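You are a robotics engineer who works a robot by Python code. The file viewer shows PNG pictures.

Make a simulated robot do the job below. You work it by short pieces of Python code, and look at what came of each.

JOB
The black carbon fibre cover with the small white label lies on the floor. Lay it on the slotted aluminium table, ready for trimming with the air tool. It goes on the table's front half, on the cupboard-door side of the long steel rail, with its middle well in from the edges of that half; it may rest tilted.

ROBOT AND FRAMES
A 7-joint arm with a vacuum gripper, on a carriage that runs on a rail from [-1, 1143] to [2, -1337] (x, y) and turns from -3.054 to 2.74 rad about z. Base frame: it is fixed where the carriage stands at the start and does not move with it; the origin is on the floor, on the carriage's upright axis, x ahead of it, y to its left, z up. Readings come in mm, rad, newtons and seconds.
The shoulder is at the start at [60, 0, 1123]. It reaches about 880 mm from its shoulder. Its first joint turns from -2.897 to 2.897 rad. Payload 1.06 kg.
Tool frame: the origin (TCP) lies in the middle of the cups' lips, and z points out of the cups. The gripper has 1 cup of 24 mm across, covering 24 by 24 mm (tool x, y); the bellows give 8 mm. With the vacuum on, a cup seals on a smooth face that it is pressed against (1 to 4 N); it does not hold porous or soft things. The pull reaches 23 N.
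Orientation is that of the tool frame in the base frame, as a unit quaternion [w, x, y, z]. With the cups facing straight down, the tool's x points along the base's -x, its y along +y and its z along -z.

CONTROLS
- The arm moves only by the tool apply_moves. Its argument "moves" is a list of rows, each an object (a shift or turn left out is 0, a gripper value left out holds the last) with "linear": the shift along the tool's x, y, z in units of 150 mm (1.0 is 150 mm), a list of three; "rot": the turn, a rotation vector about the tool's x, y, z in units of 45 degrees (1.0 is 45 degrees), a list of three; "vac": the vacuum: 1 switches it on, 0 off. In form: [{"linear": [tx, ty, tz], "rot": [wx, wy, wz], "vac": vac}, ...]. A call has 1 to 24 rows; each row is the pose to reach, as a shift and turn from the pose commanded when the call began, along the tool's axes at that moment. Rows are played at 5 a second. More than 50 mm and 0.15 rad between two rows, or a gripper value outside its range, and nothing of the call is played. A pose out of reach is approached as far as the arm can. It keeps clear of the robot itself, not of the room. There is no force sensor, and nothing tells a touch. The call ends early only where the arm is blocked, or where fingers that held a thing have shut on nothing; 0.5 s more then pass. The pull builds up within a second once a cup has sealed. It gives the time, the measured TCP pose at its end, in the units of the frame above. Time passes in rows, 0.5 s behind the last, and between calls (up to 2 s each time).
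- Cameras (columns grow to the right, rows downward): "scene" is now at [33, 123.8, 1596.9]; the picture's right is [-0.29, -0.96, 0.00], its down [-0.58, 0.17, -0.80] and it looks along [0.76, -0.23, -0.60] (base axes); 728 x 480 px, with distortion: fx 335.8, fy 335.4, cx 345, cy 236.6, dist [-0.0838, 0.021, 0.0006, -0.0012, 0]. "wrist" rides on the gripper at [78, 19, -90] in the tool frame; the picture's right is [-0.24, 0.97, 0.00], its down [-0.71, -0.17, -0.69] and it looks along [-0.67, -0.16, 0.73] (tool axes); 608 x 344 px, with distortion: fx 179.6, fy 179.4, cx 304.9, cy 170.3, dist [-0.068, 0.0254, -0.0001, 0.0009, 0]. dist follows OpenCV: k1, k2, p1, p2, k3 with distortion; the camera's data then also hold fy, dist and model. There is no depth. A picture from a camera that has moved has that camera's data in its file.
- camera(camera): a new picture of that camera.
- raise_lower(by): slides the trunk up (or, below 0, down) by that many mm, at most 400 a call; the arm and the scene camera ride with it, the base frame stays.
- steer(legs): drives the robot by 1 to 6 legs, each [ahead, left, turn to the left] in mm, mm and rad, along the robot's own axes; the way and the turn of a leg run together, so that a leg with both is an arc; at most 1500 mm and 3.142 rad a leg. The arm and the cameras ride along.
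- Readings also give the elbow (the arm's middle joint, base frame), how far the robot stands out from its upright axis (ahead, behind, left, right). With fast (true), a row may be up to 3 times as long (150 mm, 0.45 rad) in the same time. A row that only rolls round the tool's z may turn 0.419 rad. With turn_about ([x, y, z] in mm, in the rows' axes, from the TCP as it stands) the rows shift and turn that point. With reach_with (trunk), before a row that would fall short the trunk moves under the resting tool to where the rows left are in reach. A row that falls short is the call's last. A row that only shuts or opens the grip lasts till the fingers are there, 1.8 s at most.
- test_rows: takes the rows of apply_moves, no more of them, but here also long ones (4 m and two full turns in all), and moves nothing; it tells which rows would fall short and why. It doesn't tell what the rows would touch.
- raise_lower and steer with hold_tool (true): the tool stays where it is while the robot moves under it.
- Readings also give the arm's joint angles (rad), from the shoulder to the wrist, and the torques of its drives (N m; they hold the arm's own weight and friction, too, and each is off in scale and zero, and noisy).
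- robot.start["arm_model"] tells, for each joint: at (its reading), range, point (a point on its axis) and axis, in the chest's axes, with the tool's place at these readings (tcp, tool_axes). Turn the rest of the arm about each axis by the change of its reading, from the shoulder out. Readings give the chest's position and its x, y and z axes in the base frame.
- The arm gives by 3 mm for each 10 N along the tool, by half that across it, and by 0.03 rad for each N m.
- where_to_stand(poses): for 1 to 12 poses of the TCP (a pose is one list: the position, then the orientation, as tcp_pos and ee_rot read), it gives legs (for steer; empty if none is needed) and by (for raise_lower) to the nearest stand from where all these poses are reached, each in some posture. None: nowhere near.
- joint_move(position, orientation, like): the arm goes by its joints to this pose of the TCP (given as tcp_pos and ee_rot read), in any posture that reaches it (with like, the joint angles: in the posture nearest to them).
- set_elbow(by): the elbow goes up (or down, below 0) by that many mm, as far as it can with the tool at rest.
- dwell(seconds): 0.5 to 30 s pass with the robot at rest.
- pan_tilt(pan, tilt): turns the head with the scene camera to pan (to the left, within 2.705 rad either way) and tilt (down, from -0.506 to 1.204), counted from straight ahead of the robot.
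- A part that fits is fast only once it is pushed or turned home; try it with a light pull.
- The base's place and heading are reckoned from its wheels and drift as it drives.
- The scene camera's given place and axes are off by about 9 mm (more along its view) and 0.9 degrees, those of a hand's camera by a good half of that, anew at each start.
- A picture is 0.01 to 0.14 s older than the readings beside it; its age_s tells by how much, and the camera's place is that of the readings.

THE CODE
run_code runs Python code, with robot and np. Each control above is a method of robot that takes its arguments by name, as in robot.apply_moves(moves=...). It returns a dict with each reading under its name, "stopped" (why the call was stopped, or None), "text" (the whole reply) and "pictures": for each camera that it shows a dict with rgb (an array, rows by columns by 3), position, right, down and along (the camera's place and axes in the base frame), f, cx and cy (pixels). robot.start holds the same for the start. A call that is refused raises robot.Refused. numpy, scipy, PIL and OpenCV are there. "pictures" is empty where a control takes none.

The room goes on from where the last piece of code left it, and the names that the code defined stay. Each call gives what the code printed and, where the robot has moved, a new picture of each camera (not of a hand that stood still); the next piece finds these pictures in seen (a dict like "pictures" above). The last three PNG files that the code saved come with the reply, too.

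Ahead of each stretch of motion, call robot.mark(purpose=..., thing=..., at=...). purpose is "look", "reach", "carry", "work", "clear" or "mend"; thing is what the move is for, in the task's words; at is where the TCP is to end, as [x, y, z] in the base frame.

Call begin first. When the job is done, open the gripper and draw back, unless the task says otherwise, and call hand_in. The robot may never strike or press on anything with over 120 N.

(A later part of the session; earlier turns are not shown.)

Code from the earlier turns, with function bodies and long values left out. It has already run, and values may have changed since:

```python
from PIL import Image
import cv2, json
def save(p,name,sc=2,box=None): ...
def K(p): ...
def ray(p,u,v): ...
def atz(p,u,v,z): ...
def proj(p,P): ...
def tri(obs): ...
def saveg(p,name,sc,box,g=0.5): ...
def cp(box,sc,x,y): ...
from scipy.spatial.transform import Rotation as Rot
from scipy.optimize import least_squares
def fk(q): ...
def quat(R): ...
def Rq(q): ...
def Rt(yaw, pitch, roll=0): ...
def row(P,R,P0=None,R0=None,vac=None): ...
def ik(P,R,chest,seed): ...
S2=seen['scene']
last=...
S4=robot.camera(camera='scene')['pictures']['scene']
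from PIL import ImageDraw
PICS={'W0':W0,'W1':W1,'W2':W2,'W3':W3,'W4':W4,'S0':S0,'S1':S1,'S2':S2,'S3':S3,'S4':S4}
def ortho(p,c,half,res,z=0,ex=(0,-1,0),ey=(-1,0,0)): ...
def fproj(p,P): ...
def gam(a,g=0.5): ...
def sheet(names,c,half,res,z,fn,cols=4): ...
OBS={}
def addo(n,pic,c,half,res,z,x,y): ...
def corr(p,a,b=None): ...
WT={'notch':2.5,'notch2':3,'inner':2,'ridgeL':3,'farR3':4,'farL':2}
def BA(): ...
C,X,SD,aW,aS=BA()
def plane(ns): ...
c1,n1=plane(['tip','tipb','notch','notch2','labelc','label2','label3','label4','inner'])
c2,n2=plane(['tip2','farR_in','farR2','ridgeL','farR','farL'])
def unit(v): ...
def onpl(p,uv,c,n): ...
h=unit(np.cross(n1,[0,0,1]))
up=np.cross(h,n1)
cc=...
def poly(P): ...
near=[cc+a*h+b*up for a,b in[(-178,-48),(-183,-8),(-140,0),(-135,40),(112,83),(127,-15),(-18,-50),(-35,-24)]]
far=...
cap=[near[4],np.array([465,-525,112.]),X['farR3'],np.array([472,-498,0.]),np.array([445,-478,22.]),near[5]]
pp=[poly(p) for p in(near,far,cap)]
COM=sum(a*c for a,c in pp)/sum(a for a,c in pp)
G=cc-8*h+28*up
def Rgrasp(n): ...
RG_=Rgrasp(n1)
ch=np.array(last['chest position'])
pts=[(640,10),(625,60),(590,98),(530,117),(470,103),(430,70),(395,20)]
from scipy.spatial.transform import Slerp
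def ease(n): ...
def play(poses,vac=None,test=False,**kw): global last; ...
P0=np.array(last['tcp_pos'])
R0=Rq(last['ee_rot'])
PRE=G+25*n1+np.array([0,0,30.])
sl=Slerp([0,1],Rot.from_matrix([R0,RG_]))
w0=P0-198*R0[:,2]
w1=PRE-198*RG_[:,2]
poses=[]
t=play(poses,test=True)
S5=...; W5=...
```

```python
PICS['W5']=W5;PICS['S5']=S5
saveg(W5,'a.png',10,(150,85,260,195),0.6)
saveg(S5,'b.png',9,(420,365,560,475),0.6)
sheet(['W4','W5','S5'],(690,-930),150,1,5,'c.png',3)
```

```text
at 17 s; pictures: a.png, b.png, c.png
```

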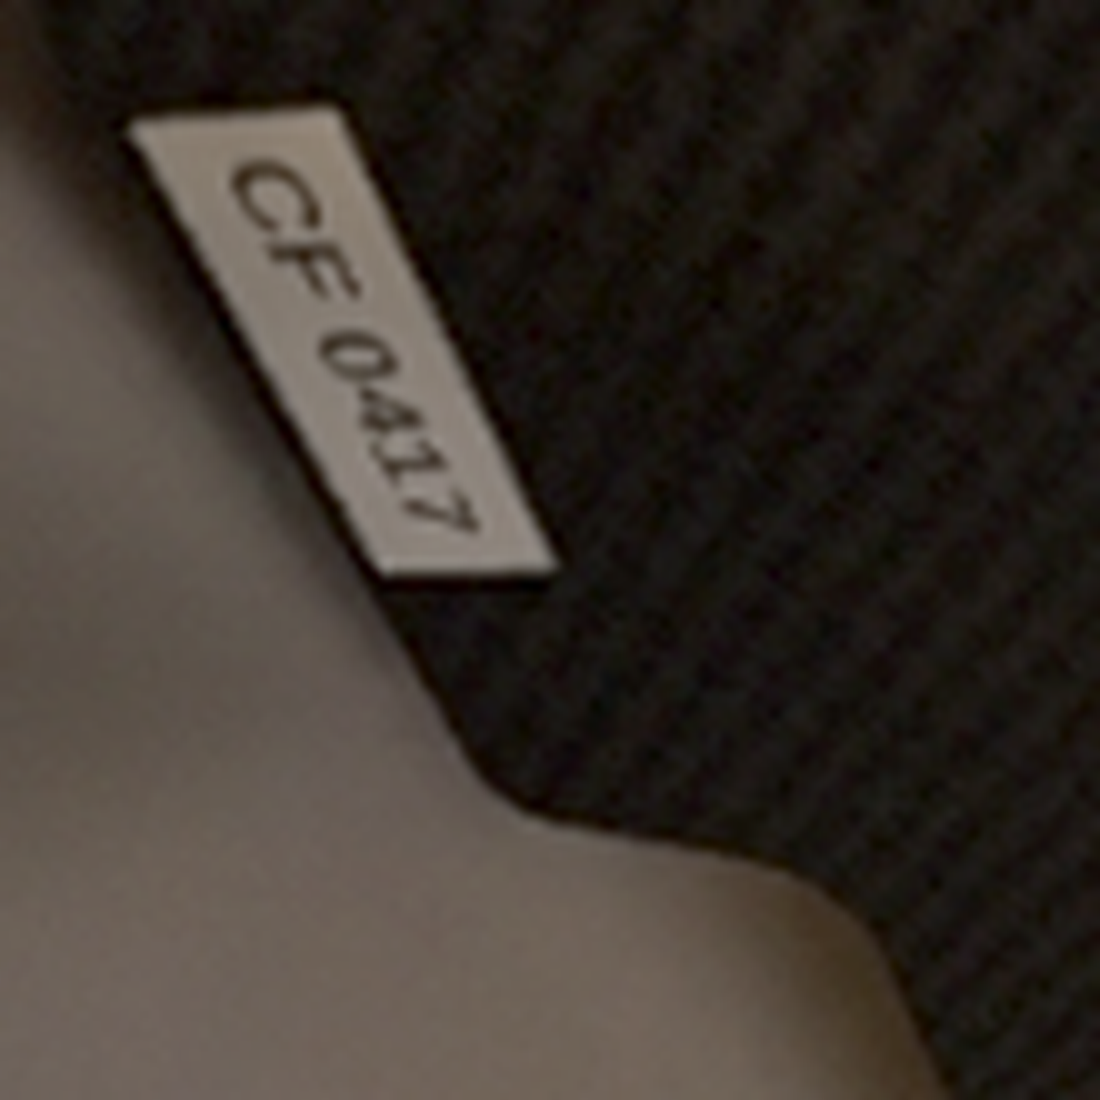

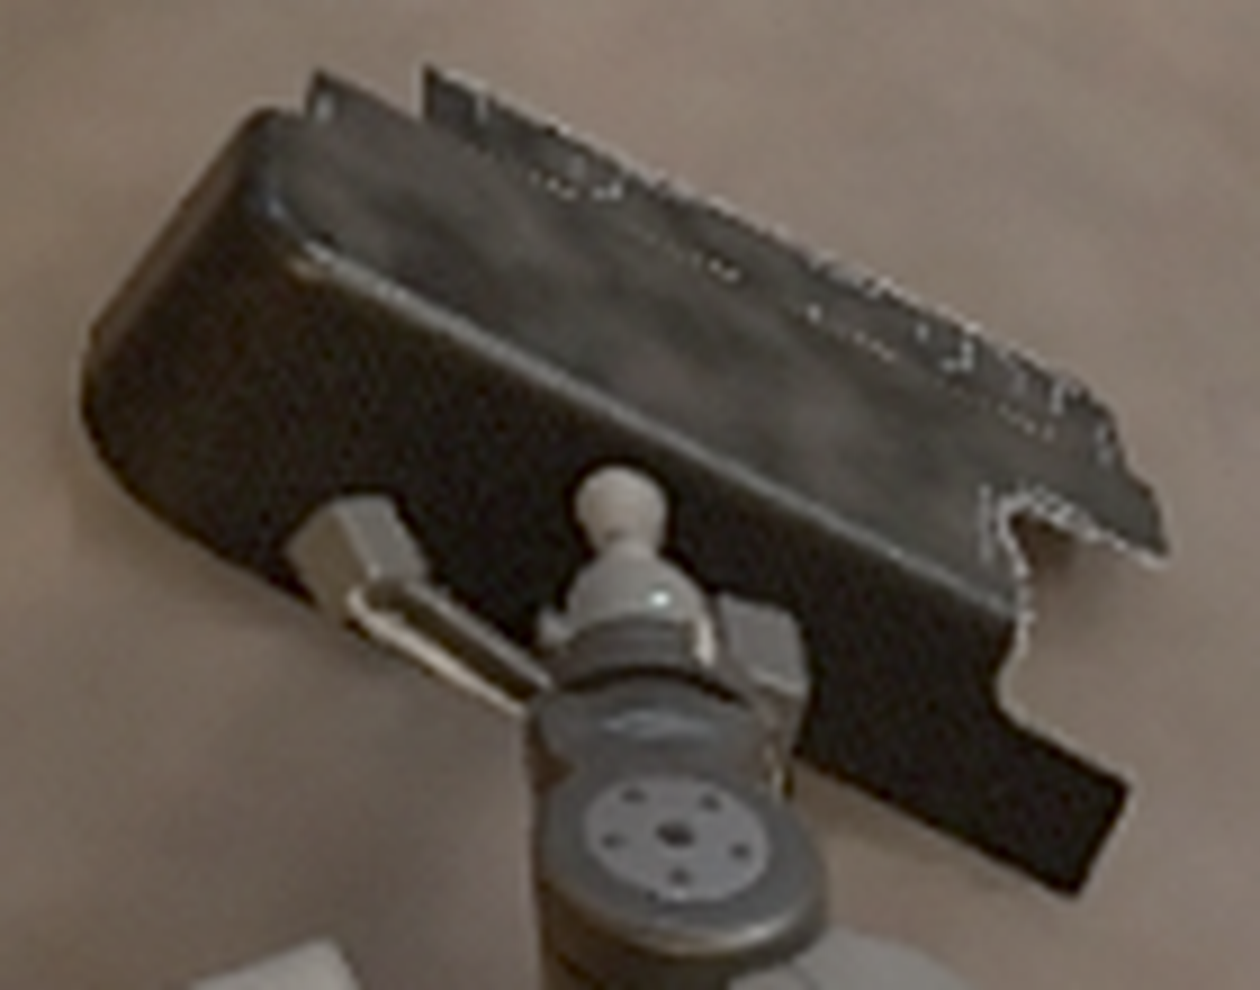

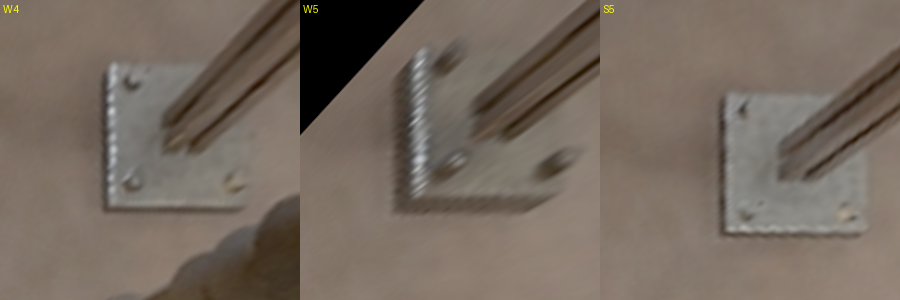

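```python
for n,xy in dict(label3=(127,124),label2=(337,107),labelc=(560,573),label4=(381,577),notch=(510,808),notch2=(840,895)).items():OBS[n]['W5']=cp((150,85),10,*xy)
for n,xy in dict(tip=(1077,900),tipb=(1133,787),inner=(1003,705),tip2=(1168,560),farR=(426,62),farR2=(318,67),farR_in=(424,124)).items():OBS[n]['S5']=cp((420,365),9,*xy)
for n,pic,x,y in[('plA','W5',420,47),('plB','W5',416,196),('plC','W5',558,194),('plA','S5',724,94),('plB','S5',724,233),('plC','S5',866,234)]:addo(n,pic,(690,-930),150,1,5,x,y)
C,X,SD,aW,aS=BA()
for n in X:print(n,X[n],SD[n])
n1o=n1.copy()
c1,n1=plane(['tip','tipb','notch','notch2','labelc','label2','label3','label4','inner'])
plane(['labelc','label2','label3','label4'])
c2,n2=plane(['tip2','farR_in','farR2','ridgeL','farR3'])
print(np.degrees(np.arccos(n1@n2)),np.degrees(np.arccos(n1@n1o)),(G-c1)@n1)
# normal from the label as a parallelogram
d=[ray(C['W5'],*OBS[n]['W5']) for n in['label3','label2','labelc','label4']]
v1=unit(np.cross(np.cross(d[0],d[1]),np.cross(d[3],d[2])));v2=unit(np.cross(np.cross(d[1],d[2]),np.cross(d[0],d[3])))
print(v1.round(3).tolist(),v2.round(3).tolist(),v1@v2,unit(np.cross(v1,v2)).round(3).tolist())
print('tcp in S5',(fproj(C['S5'],np.array(last['tcp_pos']))[0]+.5-[420,365])*9)
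def facesheet(keys,c,n,fn):
    h=unit(np.cross(n,[0,0,1]));up=np.cross(h,n);ims=[]
    for k in keys:
        im=Image.fromarray(gam(np.clip(ortho(C[k],c,130,0.4,c[2],-h,-up)*2.5,0,255),0.6)).crop((0,150,650,580));d=ImageDraw.Draw(im);d.text((3,3),k,fill='yellow')
        d.ellipse((295,145,355,205),outline='lime');ims.append(im)
    o=Image.new('RGB',(1300,430*((len(ims)+1)//2)))
    for i,im in enumerate(ims):o.paste(im,(650*(i%2),430*(i//2)))
    o.save(fn)
G=G-((G-c1)@n1)*n1
facesheet(['W4','W5','S5','W1'],G,n1,'a.png')
```

```text
cost 134.85782771630392 229 W [-8.1 -3.9  3.4  0.8 -2.5  3.6] S [ 13.6 -15.2   5.5   0.    1.1  -1.4]
tip [ 212.6 -713.8    1.4] [1.  1.7 2.7]
tipb [ 226.2 -731.9   38. ] [0.9 1.7 2.5]
notch [ 310.  -585.5    1.9] [1.1 1.7 2.9]
notch2 [ 309.6 -607.4   26.5] [1.1 1.8 2.8]
labelc [ 333.6 -572.4   23.5] [0.9 1.5 1.9]
inner [ 257.5 -701.4   50.8] [1.1 2.1 4. ]
ridgeL [ 273.7 -713.5   73.1] [1.8 3.9 8.3]
tip2 [ 279.2 -789.1   44.8] [0.9 2.1 3. ]
farL [ 348.2 -837.7   -1.5] [1.6 5.7 9.1]
farR [ 515.5 -650.5   50.5] [1.4 1.8 2.7]
farR_in [ 487.2 -626.7   66.9] [1.6 1.7 3.3]
farR2 [ 511.  -592.6   85.3] [1.2 1.7 2.2]
farR3 [ 496.7 -558.1   97.1] [3.7 2.  6.9]
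plA [ 771.9 -889.5    8.6] [1.7 2.6 1.8]
plB [ 630.3 -888.6    7.8] [1.4 2.3 1.8]
plC [  631.3 -1029.7     6.3] [1.6 2.8 2. ]
d1 [ 805.6 -504.7  903.9] [2.5 3.  1.9]
d2 [ 805.9 -546.   904.1] [2.6 3.1 1.9]
d3 [ 763.7 -504.7  903.6] [2.4 2.9 1.8]
d4 [ 765.  -547.2  903. ] [2.4 3.  1.8]
label2 [ 361.1 -544.    28.6] [1.1 1.8 3. ]
label3 [ 357.7 -538.8    6.8] [1.3 2.2 4.8]
label4 [ 328.6 -564.2   10.3] [0.9 1.5 2.1]
n [-0.692, 0.528, 0.492] c [ 299.6 -617.7   20.9] res [-0.1 -1.   0.6  1.3  1.7  0.3 -5.4  3.1 -0.3]
n [-0.645, 0.665, 0.376] c [ 345.2 -554.8   17.3] res [-1.8  1.3 -1.3  1.9]
n [0.159, -0.364, 0.918] c [ 409.6 -656.    73.5] res [ 1.4 -4.3  3.9 -1.  -0. ]
81.39083420072258 1.2823921820551765 2.3838052345236553
[-0.229, 0.358, -0.905] [0.682, 0.712, 0.167] -0.052126750920037844 [0.705, -0.58, -0.408]
tcp in S5 [621.4 504.9]
at 17 s; pictures: a.png
```

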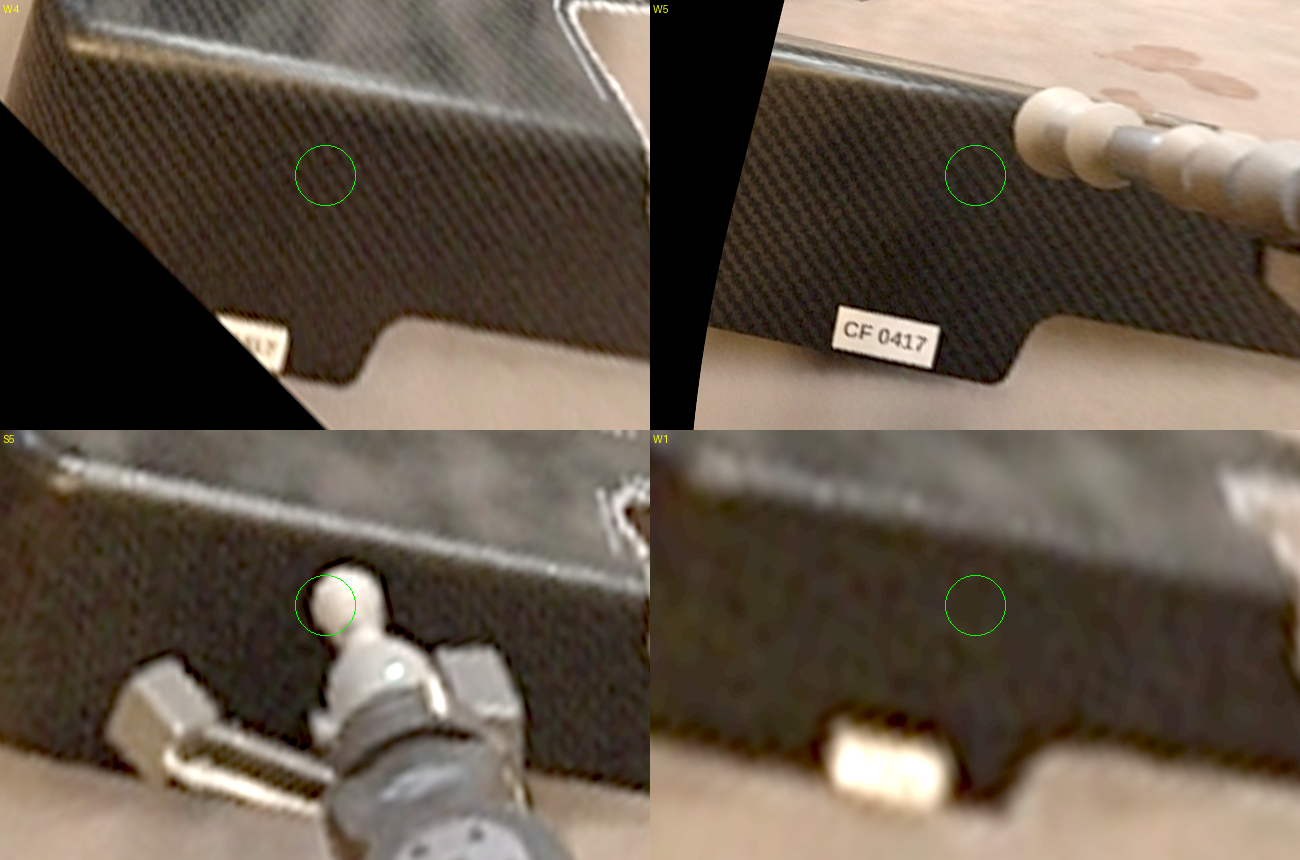

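```python
from scipy.ndimage import gaussian_filter, map_coordinates
GR={k:np.log(C[k]['rgb'].astype(float).mean(2)+4) for k in('W4','W5','W3')}
GR={k:v-gaussian_filter(v,2.5) for k,v in GR.items()}
h=unit(np.cross(n1,[0,0,1]));up=np.cross(h,n1)
def sweep(c,ha,hb):
    A,B=np.meshgrid(np.arange(-ha,ha+.1,1),np.arange(-hb,hb+.1,1));B=B+0.17*A
    P=c+A.reshape(-1,1)*h+B.reshape(-1,1)*up
    uv=fproj(C['W5'],P);I5=map_coordinates(GR['W5'],uv[:,::-1].T,order=3);I5=unit(I5-I5.mean())
    o=C['W5']['position'];D=P-o;out=[];g4=GR['W4'].astype(np.float32)
    for a in np.arange(-10,10.1,1):
      for b in np.arange(-12,12.1,1):
        n=unit(n1+np.tan(np.radians(a))*h+np.tan(np.radians(b))*up)
        for dd in np.arange(-10,10.1,0.5):
            Q=o+D*(((c+dd*n1-o)@n)/(D@n))[:,None];u=fproj(C['W4'],Q).astype(np.float32).reshape(A.shape+(2,))
            I=cv2.remap(g4,u[...,0],u[...,1],cv2.INTER_CUBIC).ravel();out.append((unit(I-I.mean())@I5,a,b,dd))
    out=np.array(out)
    best=np.array([out[out[:,3]==d][out[out[:,3]==d][:,0].argmax()] for d in np.unique(out[:,3])])
    return [best[i].round(2).tolist() for i in range(1,len(best)-1) if best[i,0]>=best[i-1,0] and best[i,0]>=best[i+1,0] and best[i,0]>0.3]
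print(sweep(G-3*up,22,18))
print(sweep(G-12*up+40*h,22,22))
print(sweep(G-22*up-40*h,22,22))
print(sweep(G-16*up,60,32))
```

```text
[[0.57, 1.0, -1.0, -4.5], [0.58, 1.0, -1.0, 1.5], [0.54, 0.0, -1.0, 6.5]]
[[0.62, 0.0, -1.0, -5.0], [0.7, 0.0, 0.0, 1.5], [0.57, -1.0, 1.0, 7.5]]
[[0.55, 0.0, -1.0, -4.5], [0.6, 0.0, -1.0, 1.0], [0.5, -1.0, 0.0, 6.0]]
[[0.53, 0.0, 0.0, -5.0], [0.56, 0.0, -1.0, 1.0], [0.39, -1.0, 0.0, 6.5]]
at 17 s; pictures: none, as the robot has not moved
```

```python
G=G+1.2*n1-3*h
RG_=Rgrasp(n1)
print((np.array(last['tcp_pos'])-G)@np.c_[n1,up,h])
poses=[(G+a*n1+b*up,RG_) for a,b in[(33,17),(21,8),(11,3),(4,1),(-1,0),(-4,0),(-5.5,0)]]
t=play(poses,vac=1,test=True);print(t)
if 'every row' in t:
    robot.mark(purpose="reach",thing="black carbon fibre cover",at=poses[-1][0].round().tolist())
    play(poses,vac=1)
    W6=robot.camera(camera='wrist')['pictures']['wrist'];rr=robot.camera(camera='scene');S6=rr['pictures']['scene'];print(rr['text'])
    saveg(W6,'a.png',2.5,(0,0,608,344));saveg(S6,'b.png',9,(420,365,560,475),0.6)
```

```text
[41.5 27.6  3.7]
every row is in reach
t: 19.0
tcp_pos: [348.9, -606.3, 74.6]
ee_rot: [0.451, 0.776, 0.382, 0.221]
joint angles: [1.892, 1.97, 0.648, 1.578, -0.764, -0.698, 0.679]
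joint torques: [-3.9, -9.4, 4.85, -2.91, 1.12, 1.54, 0.01]
elbow: [-11.1, -507.1, 445.6]
joints allow a turn about the tool's z of: [2.443, -5.411]
trunk travel left (down, up): [-5.0, 585.0]
robot x, y, heading: [2.1, -222.9, 0.003]
stands out: [356.0, 223.0, 1575.0, 1325.0]
chest position: [0.2, -222.2, 597.8]
chest axes: [[1.0, 0.0015, 0.0007], [-0.0015, 1.0, -0.0007], [-0.0007, 0.0007, 1.0]]
head pan, tilt: [-0.293, 0.646]
taken
at 19 s; pictures: scene, wrist, a.png, b.png
```

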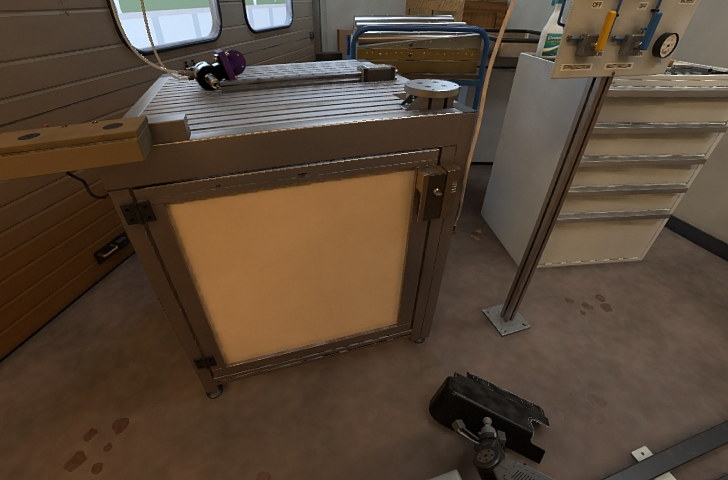

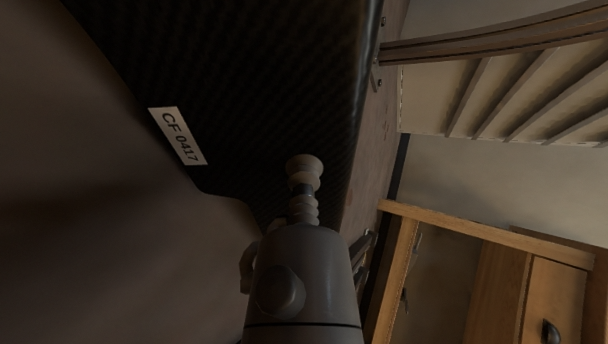

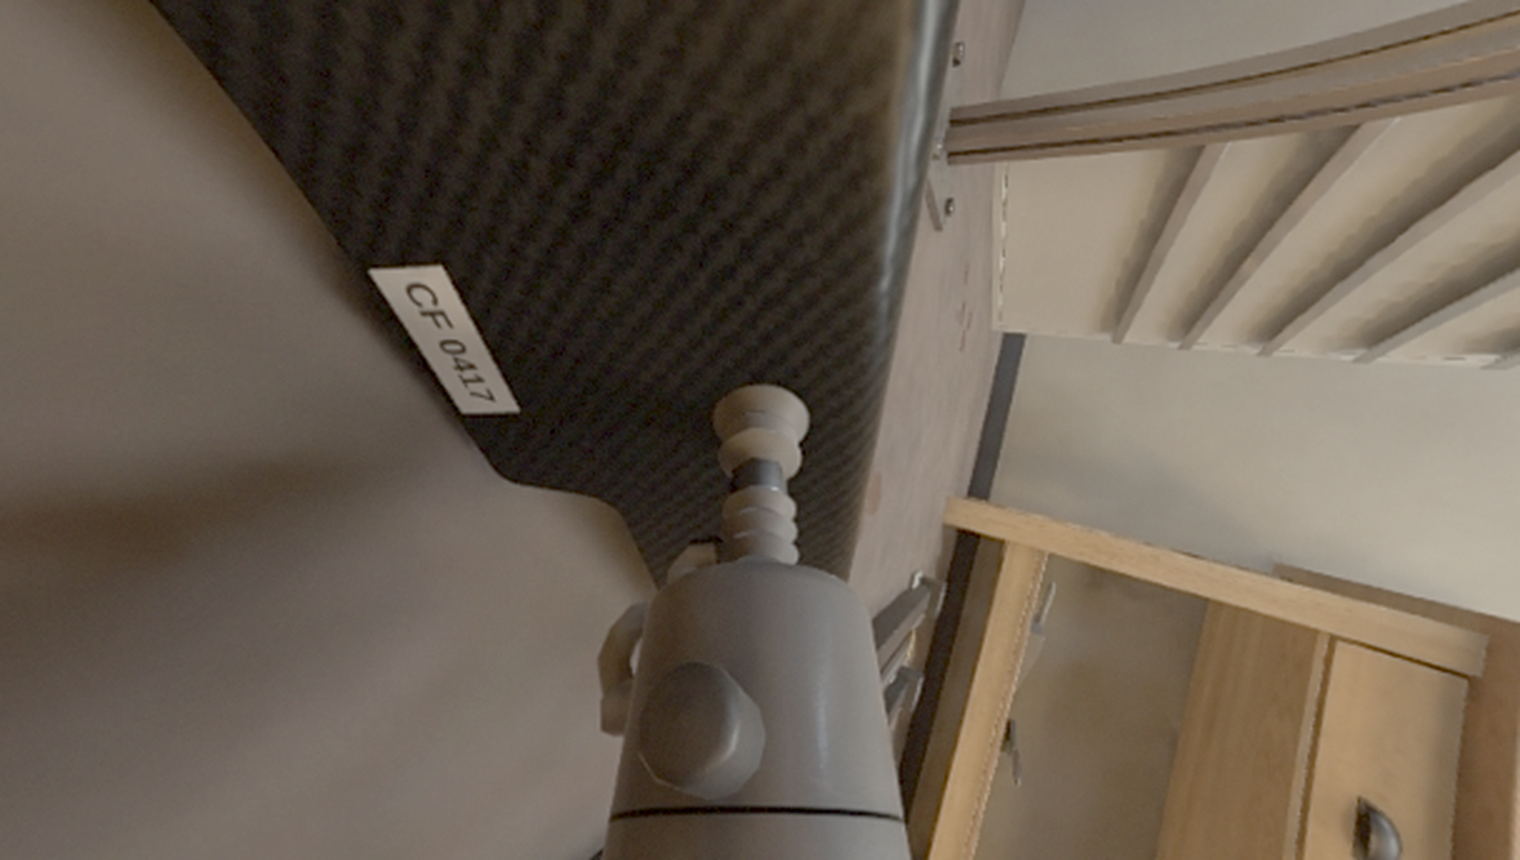

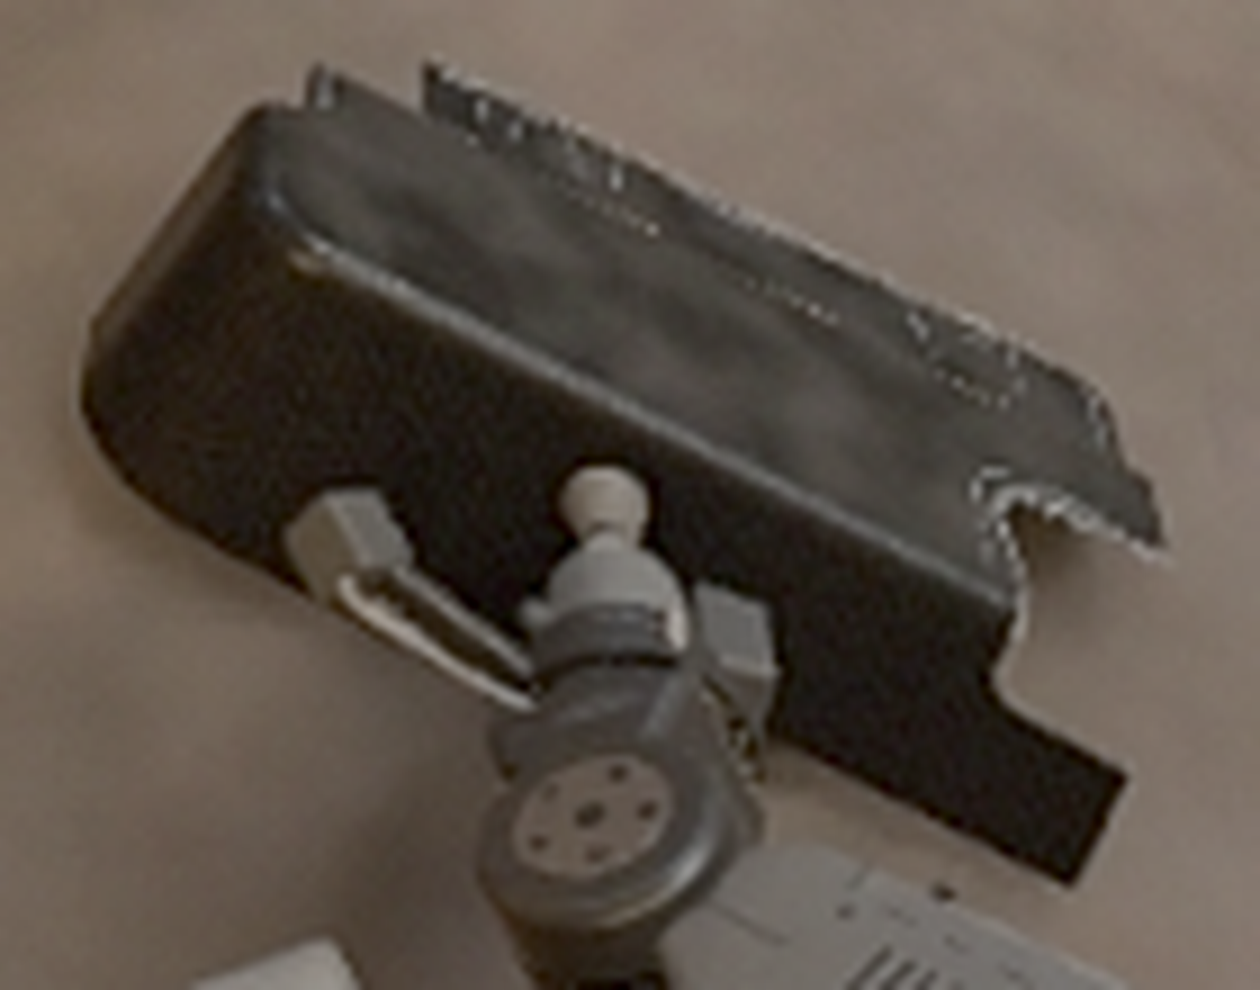

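```python
PG=np.array(last['tcp_pos']);RGm=Rq(last['ee_rot']);lastG=last
poses=[(PG+[0,0,z],RGm) for z in(0,2,6,13,23,35,48,58,64)]
t=play(poses,vac=1,test=True);print(t)
if 'every row' in t:
    robot.mark(purpose="carry",thing="black carbon fibre cover",at=poses[-1][0].round().tolist())
    play(poses,vac=1)
    W7=robot.camera(camera='wrist')['pictures']['wrist'];S7=robot.camera(camera='scene')['pictures']['scene']
    saveg(W7,'a.png',2.5,(0,0,608,344));saveg(S7,'b.png',8,(420,345,580,475),0.6)
```

```text
every row is in reach
t: 21.2
tcp_pos: [349.7, -607.6, 134.0]
ee_rot: [0.449, 0.777, 0.383, 0.22]
joint angles: [1.812, 1.742, 0.597, 1.78, -0.611, -0.801, 0.726]
joint torques: [-1.49, -13.97, 7.19, -1.32, 0.02, -0.06, 0.1]
elbow: [1.9, -539.4, 509.8]
joints allow a turn about the tool's z of: [2.793, -5.76]
trunk travel left (down, up): [-5.0, 585.0]
robot x, y, heading: [2.1, -222.9, 0.003]
stands out: [358.0, 223.0, 1575.0, 1325.0]
chest position: [0.4, -221.7, 596.7]
chest axes: [[1.0, 0.0016, -0.0001], [-0.0016, 1.0, 0.0001], [0.0001, -0.0001, 1.0]]
head pan, tilt: [-0.293, 0.646]
at 21 s; pictures: scene, wrist, a.png, b.png
```

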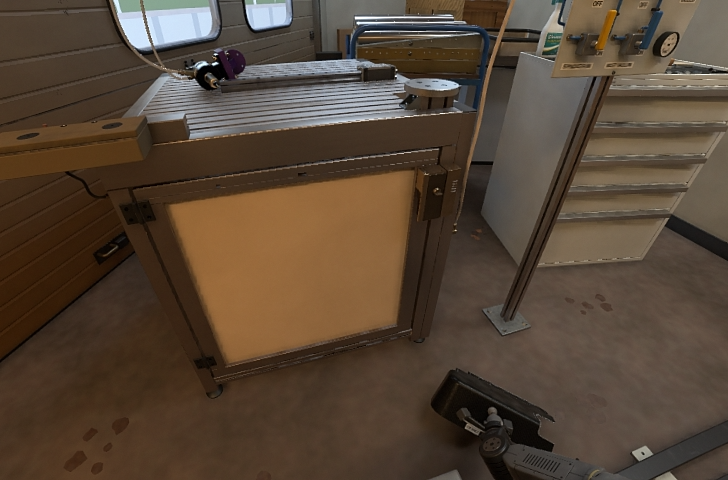

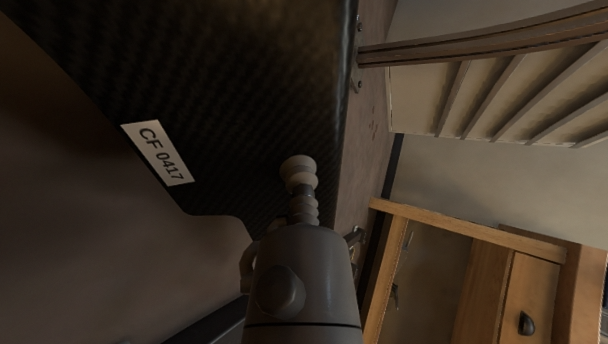

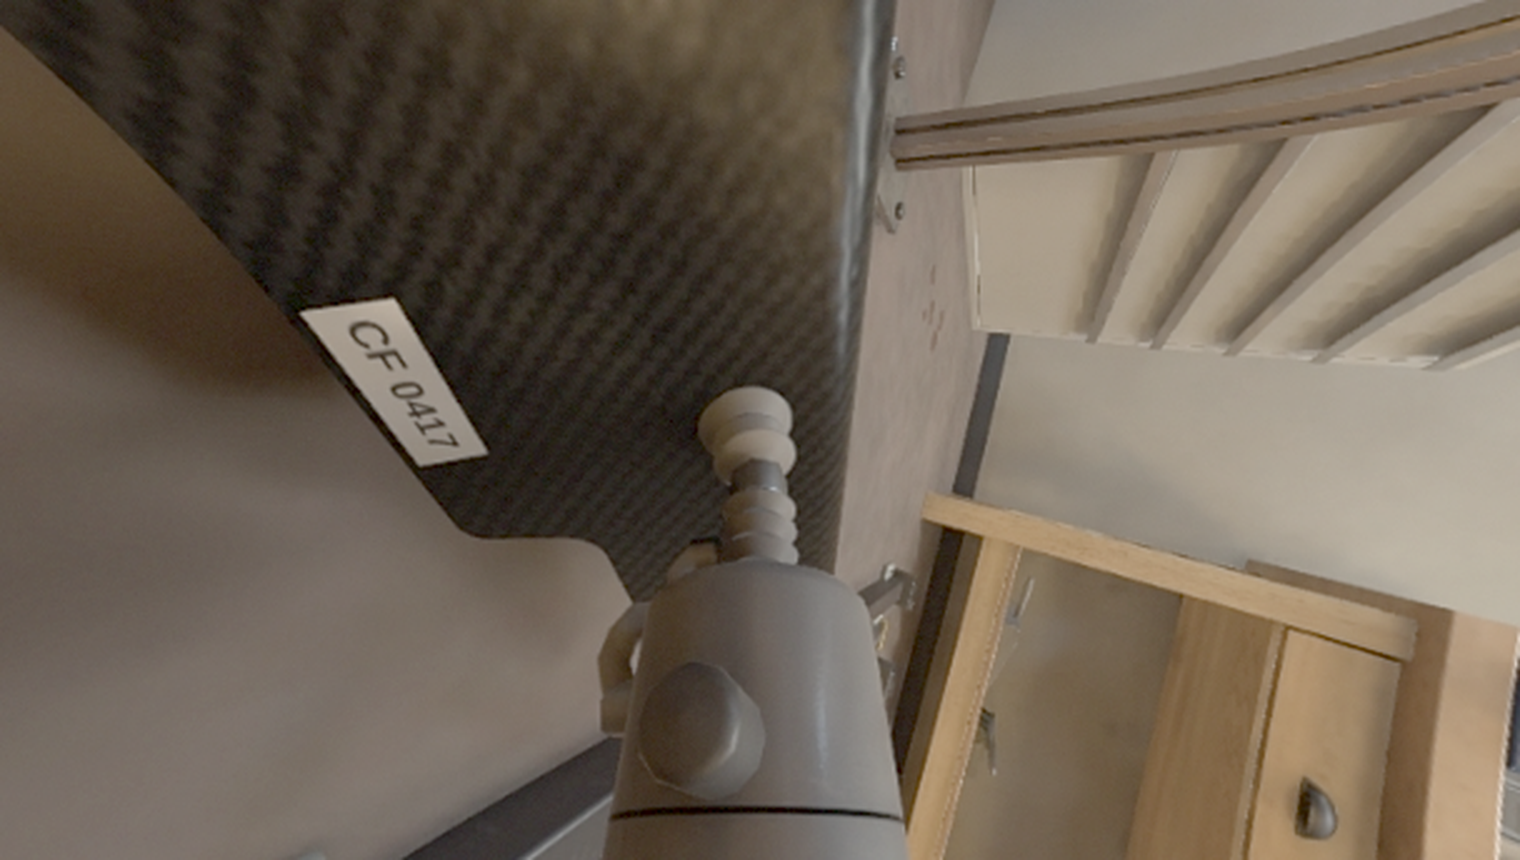

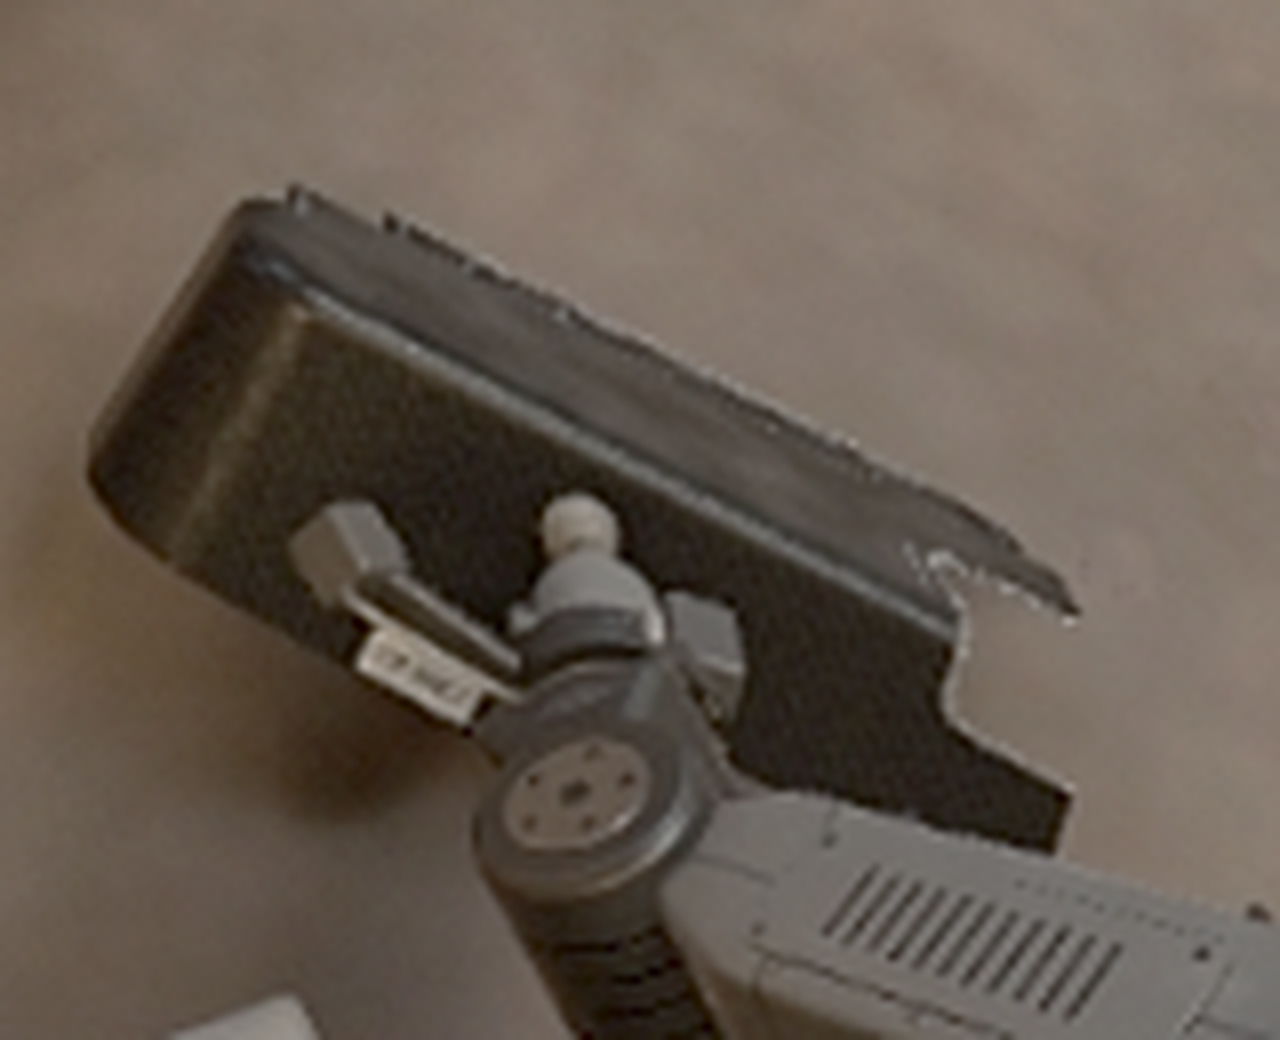

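```python
# model of the cover in its resting pose on the floor
M={n:X[n].copy() for n in['tip','tipb','inner','tip2','farL','farR','farR_in','farR2','farR3']}
for n in['label2','label3','label4','labelc','notch','notch2']:M[n]=onpl(C['W5'],OBS[n]['W5'],G,n1)
M['cap']=np.array([470,-497,0.]);M['COM']=COM;M['G']=G.copy()
def cW(p):return corr(p,aW)
def cS(p):return corr(p,aS)
def fitpose(obs,R0=np.eye(3),t0=None):
    def f(x):
        R=Rot.from_rotvec(x[:3]).as_matrix()
        return np.concatenate([(fproj(p,R@(M[n]-G)+x[3:])[0]-uv)/WT.get(n,1) for p,n,uv in obs])
    o=least_squares(f,np.r_[Rot.from_matrix(R0).as_rotvec(),t0],loss='soft_l1');R=Rot.from_rotvec(o.x[:3]).as_matrix()
    print('rms',np.sqrt(np.mean(o.fun**2)).round(2),'rot',np.degrees(o.x[:3]),'t',o.x[3:])
    return R,o.x[3:]
obs=[(cW(W7),n,cp((0,0),2.5,*xy)) for n,xy in dict(label3=(299,312),label2=(395,297),labelc=(490,454),label4=(420,467),notch=(468,534),notch2=(597,543),G=(745,420)).items()]
obs+=[(cS(S7),n,cp((420,345),8,*xy)) for n,xy in dict(tipb=(1077,793),inner=(945,715),tip2=(1080,618),farR=(388,208),farR2=(293,180),label3=(357,667),label4=(465,725)).items()]
R7,t7=fitpose(obs,t0=np.array(last['tcp_pos']))
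print('about h,up,n',np.degrees(Rot.from_matrix(R7).as_rotvec())@np.c_[h,up,n1])
for n in M:print(n,M[n],R7@(M[n]-G)+t7)
ims=[]
for k in['S0','S2','S3','S4']:
    im=Image.fromarray(gam(ortho(C[k],(950,-220),480,1.4,850),0.8)).crop((0,150,685,600));ImageDraw.Draw(im).text((3,3),k,fill='yellow');ims.append(im)
o=Image.new('RGB',(1370,900))
for i,im in enumerate(ims):o.paste(im,(685*(i%2),450*(i//2)))
o.save('a.png')
saveg(S2,'b.png',4,(105,160,455,380),0.8)
saveg(S4,'c.png',4,(110,40,490,170),0.8)
```

```text
rms 0.51 rot [ 8.  11.9 -0. ] t [ 350.5 -607.1  130.2]
about h,up,n [14.3 -0.5  0.7]
tip [ 212.6 -713.8    1.4] [ 203.2 -707.2   71.8]
tipb [ 226.2 -731.9   38. ] [ 223.7 -729.9  102. ]
inner [ 257.5 -701.4   50.8] [ 257.5 -701.1  112.1]
tip2 [ 279.2 -789.1   44.8] [ 276.1 -786.8   89.8]
farL [ 348.2 -837.7   -1.5] [ 333.4 -827.6   24. ]
farR [ 515.5 -650.5   50.5] [ 510.7 -647.    65.8]
farR_in [ 487.2 -626.7   66.9] [ 486.7 -626.1   90.9]
farR2 [ 511.  -592.6   85.3] [ 514.2 -594.6  108.4]
farR3 [ 496.7 -558.1   97.1] [ 503.3 -562.3  127.6]
label2 [ 360.9 -543.6   29.8] [ 356.7 -540.4   92.3]
label3 [ 356.2 -536.3   15.4] [ 349.3 -531.3   80.3]
label4 [ 328.8 -565.2    8. ] [ 320.5 -559.3   74.8]
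labelc [ 333.1 -572.9   22.3] [ 327.5 -568.9   86.7]
notch [ 310.1 -584.9    2.8] [ 300.8 -578.3   70.9]
notch2 [ 309.4 -607.6   26.2] [ 304.6 -604.1   90.6]
cap [ 470. -497.    0.] [ 458.  -488.7   47.4]
COM [ 381.3 -635.6   64.4] [ 382.4 -636.   108.9]
G [ 346.1 -604.5   74.4] [ 350.5 -607.1  130.2]
at 21 s; pictures: a.png, b.png, c.png
```

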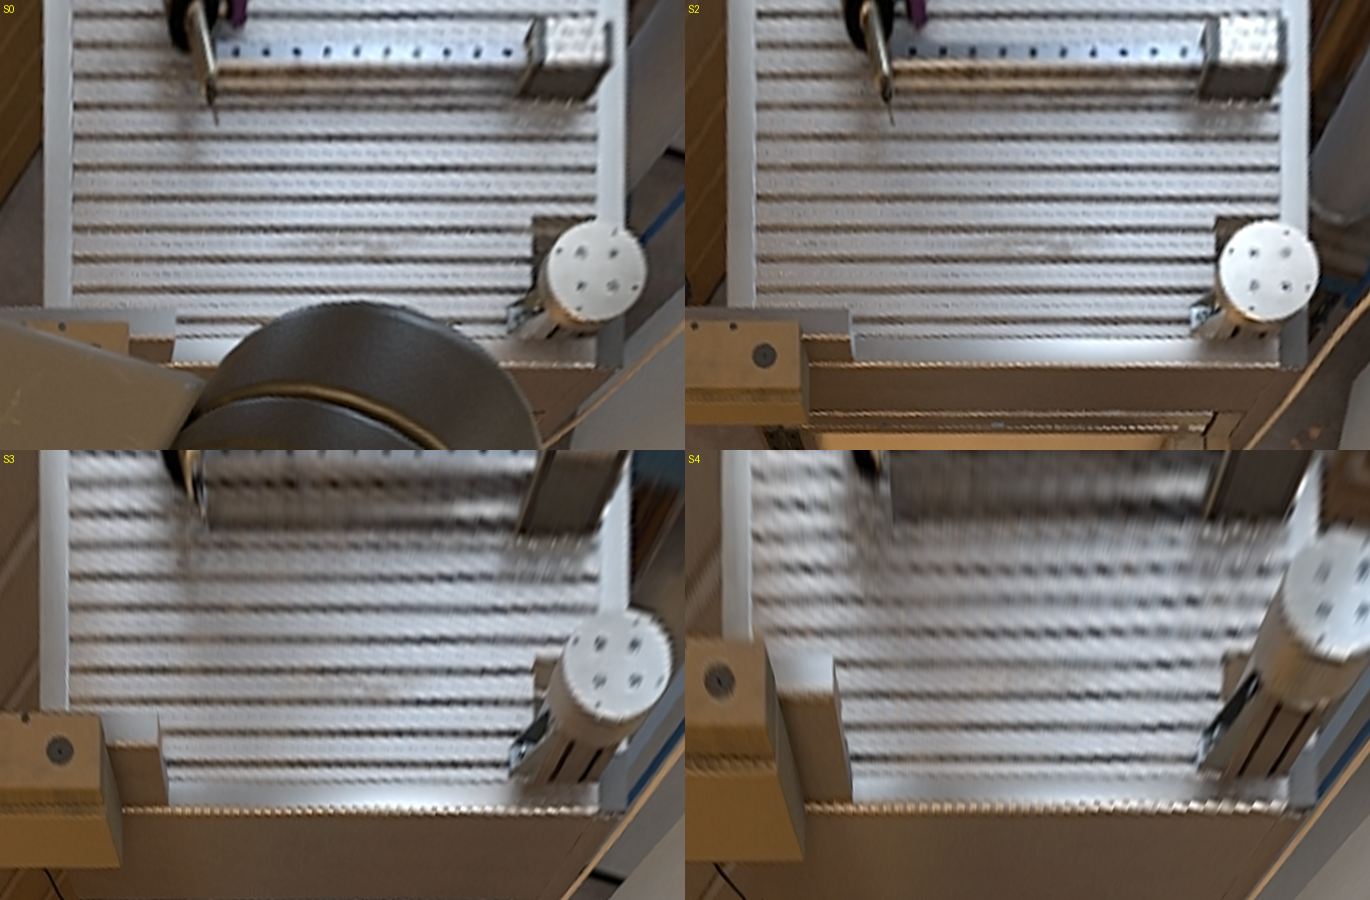

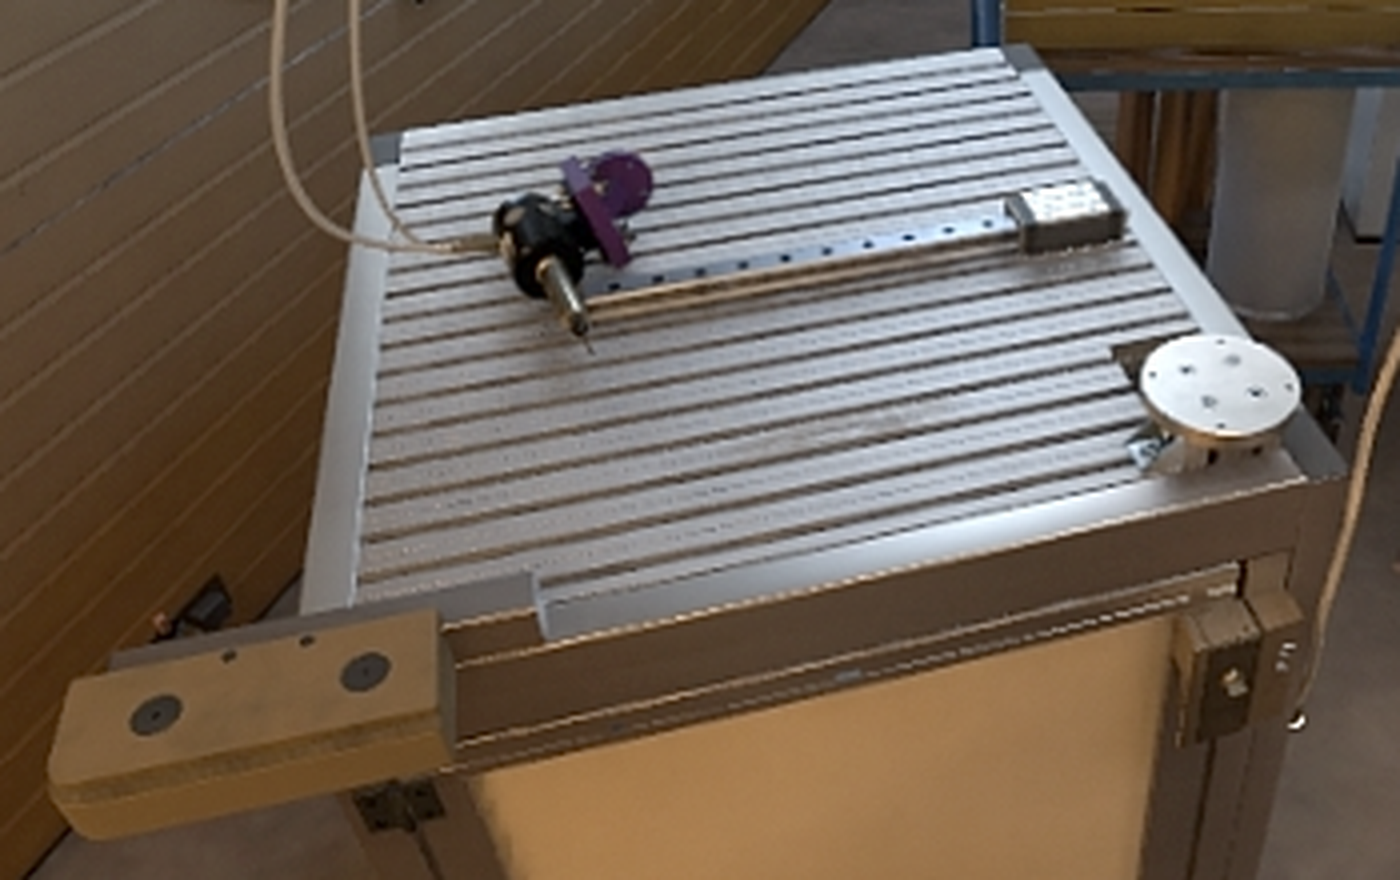

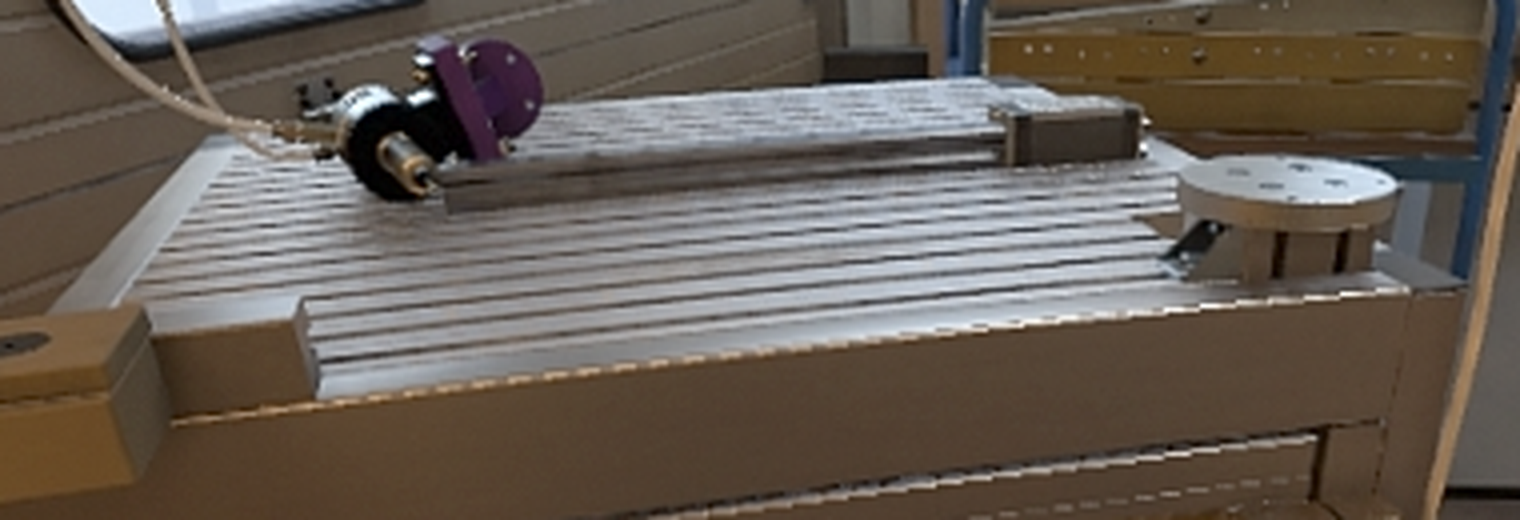

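```python
W8=robot.camera(camera='wrist')['pictures']['wrist']
print('diff',np.abs(W8['rgb'][110:200,110:210].astype(float)-W7['rgb'][110:200,110:210]).mean())
Rn=Rq(last['ee_rot']);Pn=np.array(last['tcp_pos']);ch=np.array(last['chest position']);qn=np.array(last['joint angles'])
MT={n:Rn.T@(R7@(M[n]-G)+t7-Pn) for n in M}
def Rhp(hd,p):
    hd,p=np.radians([hd,p]);return Rgrasp(-np.array([np.sin(p)*np.cos(hd),np.sin(p)*np.sin(hd),-np.cos(p)]))
PC=np.array([490,-220,680.]);RC=Rhp(3,33)
qc,e=ik(PC,RC,ch,np.array([0,0,0,2,0,.6,1.5]));print(qc.round(2).tolist(),e)
def rep(P,R):
    A=np.array([R@v+P for v in MT.values()]);c=R@MT['COM']
    print(P,'pitch %.0f head %.0f xz %.2f'%(np.degrees(np.arccos(-R[2,2])),np.degrees(np.arctan2(R[1,2],R[0,2])),R[2,0]),'min',A.min(0),'max',A.max(0),'arm %.0f'%np.hypot(*c[:2]))
for t in np.linspace(0,1,11):
    P,R,_=fk(qn+(qc-qn)*t);rep(P+ch,R)
q,e=ik(np.array([825,-210,931.]),Rhp(5,60.5),ch+[0,0,400],np.array([0,.7,0,1.2,0,.1,1.5]));print(q.round(2).tolist(),e)
```

```text
diff 1.2512592592592593
[0.01, -0.16, -0.0, 2.08, 0.06, 0.65, 1.47] 0.0003422191036909314
[ 349.5 -608.2  134. ] pitch 60 head -38 xz -0.00 min [ 203.  -828.2   24.1] max [ 514.1 -489.4  130.2] arm 43
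[ 378.5 -598.5  154.2] pitch 53 head -28 xz -0.03 min [ 246.8 -814.5   36.1] max [ 534.6 -458.8  150.3] arm 40
[ 408.5 -589.   185.4] pitch 46 head -21 xz -0.06 min [ 291.4 -799.9   61.1] max [ 551.6 -439.2  181.6] arm 36
[ 441.1 -576.   228.5] pitch 40 head -17 xz -0.10 min [ 337.  -783.9  101.4] max [ 568.3 -423.9  225.8] arm 33
[ 475.6 -555.3  282.8] pitch 35 head -17 xz -0.13 min [ 381.8 -762.9  148.7] max [ 588.  -405.3  287.2] arm 29
[ 508.8 -522.9  346.2] pitch 32 head -18 xz -0.16 min [ 422.3 -732.1  204. ] max [ 610.4 -376.7  358.7] arm 27
[ 535.4 -477.4  415.6] pitch 31 head -19 xz -0.19 min [ 453.3 -688.   269.4] max [ 631.4 -334.2  433.2] arm 26
[ 550.3 -419.7  487.2] pitch 31 head -19 xz -0.19 min [ 469.2 -630.   340.6] max [ 645.2 -277.2  505.3] arm 26
[ 548.8 -353.7  557.3] pitch 31 head -15 xz -0.16 min [ 468.3 -560.1  413.5] max [ 645.9 -208.6  569.9] arm 27
[ 528.7 -285.   622.4] pitch 32 head -8 xz -0.10 min [ 449.1 -482.2  484.4] max [ 628.6 -134.   623.4] arm 27
[ 490. -220.  680.] pitch 33 head 3 xz -0.00 min [ 411.4 -405.2  526.6] max [590.6 -61.2 676.5] arm 27
[0.05, 0.88, 0.07, 1.25, -0.95, -0.06, 2.43] 0.059303349635480784
at 21 s; pictures: none, as the robot has not moved
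```

```python
PC=np.array([475,-220,680.]);RC=Rhp(3,33)
qc,e=ik(PC,RC,ch,np.array([0,0,0,2,0,.6,1.5]))
robot.mark(purpose="carry",thing="black carbon fibre cover",at=[828,-210,931])
last=robot.joint_move(position=PC.tolist(),orientation=quat(RC),like=qc.tolist())
print(last['text'])
```

```text
t: 26.3
tcp_pos: [475.5, -221.7, 681.2]
ee_rot: [0.197, 0.66, 0.695, 0.206]
joint angles: [0.037, -0.211, 0.019, 2.128, 0.063, 0.649, 1.466]
joint torques: [0.59, 3.3, -0.09, -0.7, 0.26, 0.27, 0.07]
elbow: [28.7, -218.0, 931.4]
trunk travel left (down, up): [-5.0, 585.0]
robot x, y, heading: [2.1, -222.9, 0.003]
stands out: [483.0, 223.0, 1575.0, 1325.0]
chest position: [0.4, -221.7, 597.1]
chest axes: [[1.0, 0.0016, -0.0001], [-0.0016, 1.0, 0.0], [0.0001, 0.0, 1.0]]
head pan, tilt: [-0.293, 0.646]
at 26 s; pictures: scene, wrist
```

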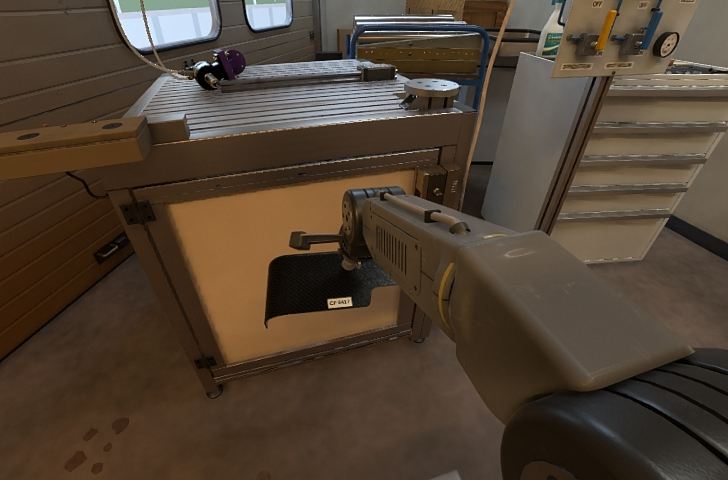

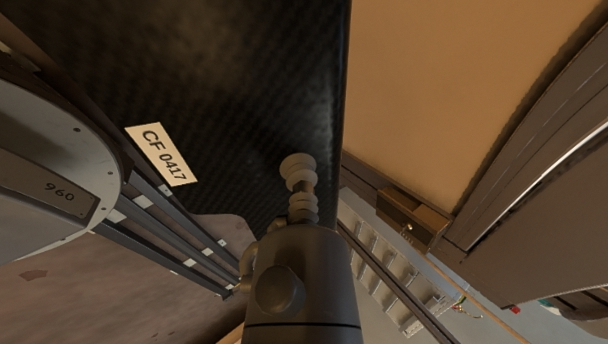

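```python
W9=seen['wrist'];S9=seen['scene'];l9=last
robot.mark(purpose="carry",thing="black carbon fibre cover",at=[828,-210,931])
last=robot.raise_lower(by=400);print(last['text'])
W10=robot.camera(camera='wrist')['pictures']['wrist'];S10=robot.camera(camera='scene')['pictures']['scene']
saveg(W10,'a.png',5,(100,100,340,250),0.7);saveg(S10,'b.png',8,(250,220,410,340),0.6)
```

```text
t: 31.5
tcp_pos: [476.4, -220.8, 1078.8]
ee_rot: [0.197, 0.66, 0.695, 0.206]
joint angles: [0.021, -0.206, 0.005, 2.129, 0.056, 0.644, 1.47]
joint torques: [0.64, 3.33, 0.1, -0.65, 0.13, 0.2, 0.13]
elbow: [29.7, -222.2, 1330.8]
trunk travel left (down, up): [-405.0, 185.0]
robot x, y, heading: [2.1, -222.9, 0.003]
stands out: [485.0, 223.0, 1575.0, 1325.0]
chest position: [0.4, -221.0, 998.5]
chest axes: [[1.0, 0.0016, -0.0001], [-0.0016, 1.0, 0.0], [0.0001, 0.0, 1.0]]
head pan, tilt: [-0.293, 0.646]
at 31 s; pictures: scene, wrist, a.png, b.png
```

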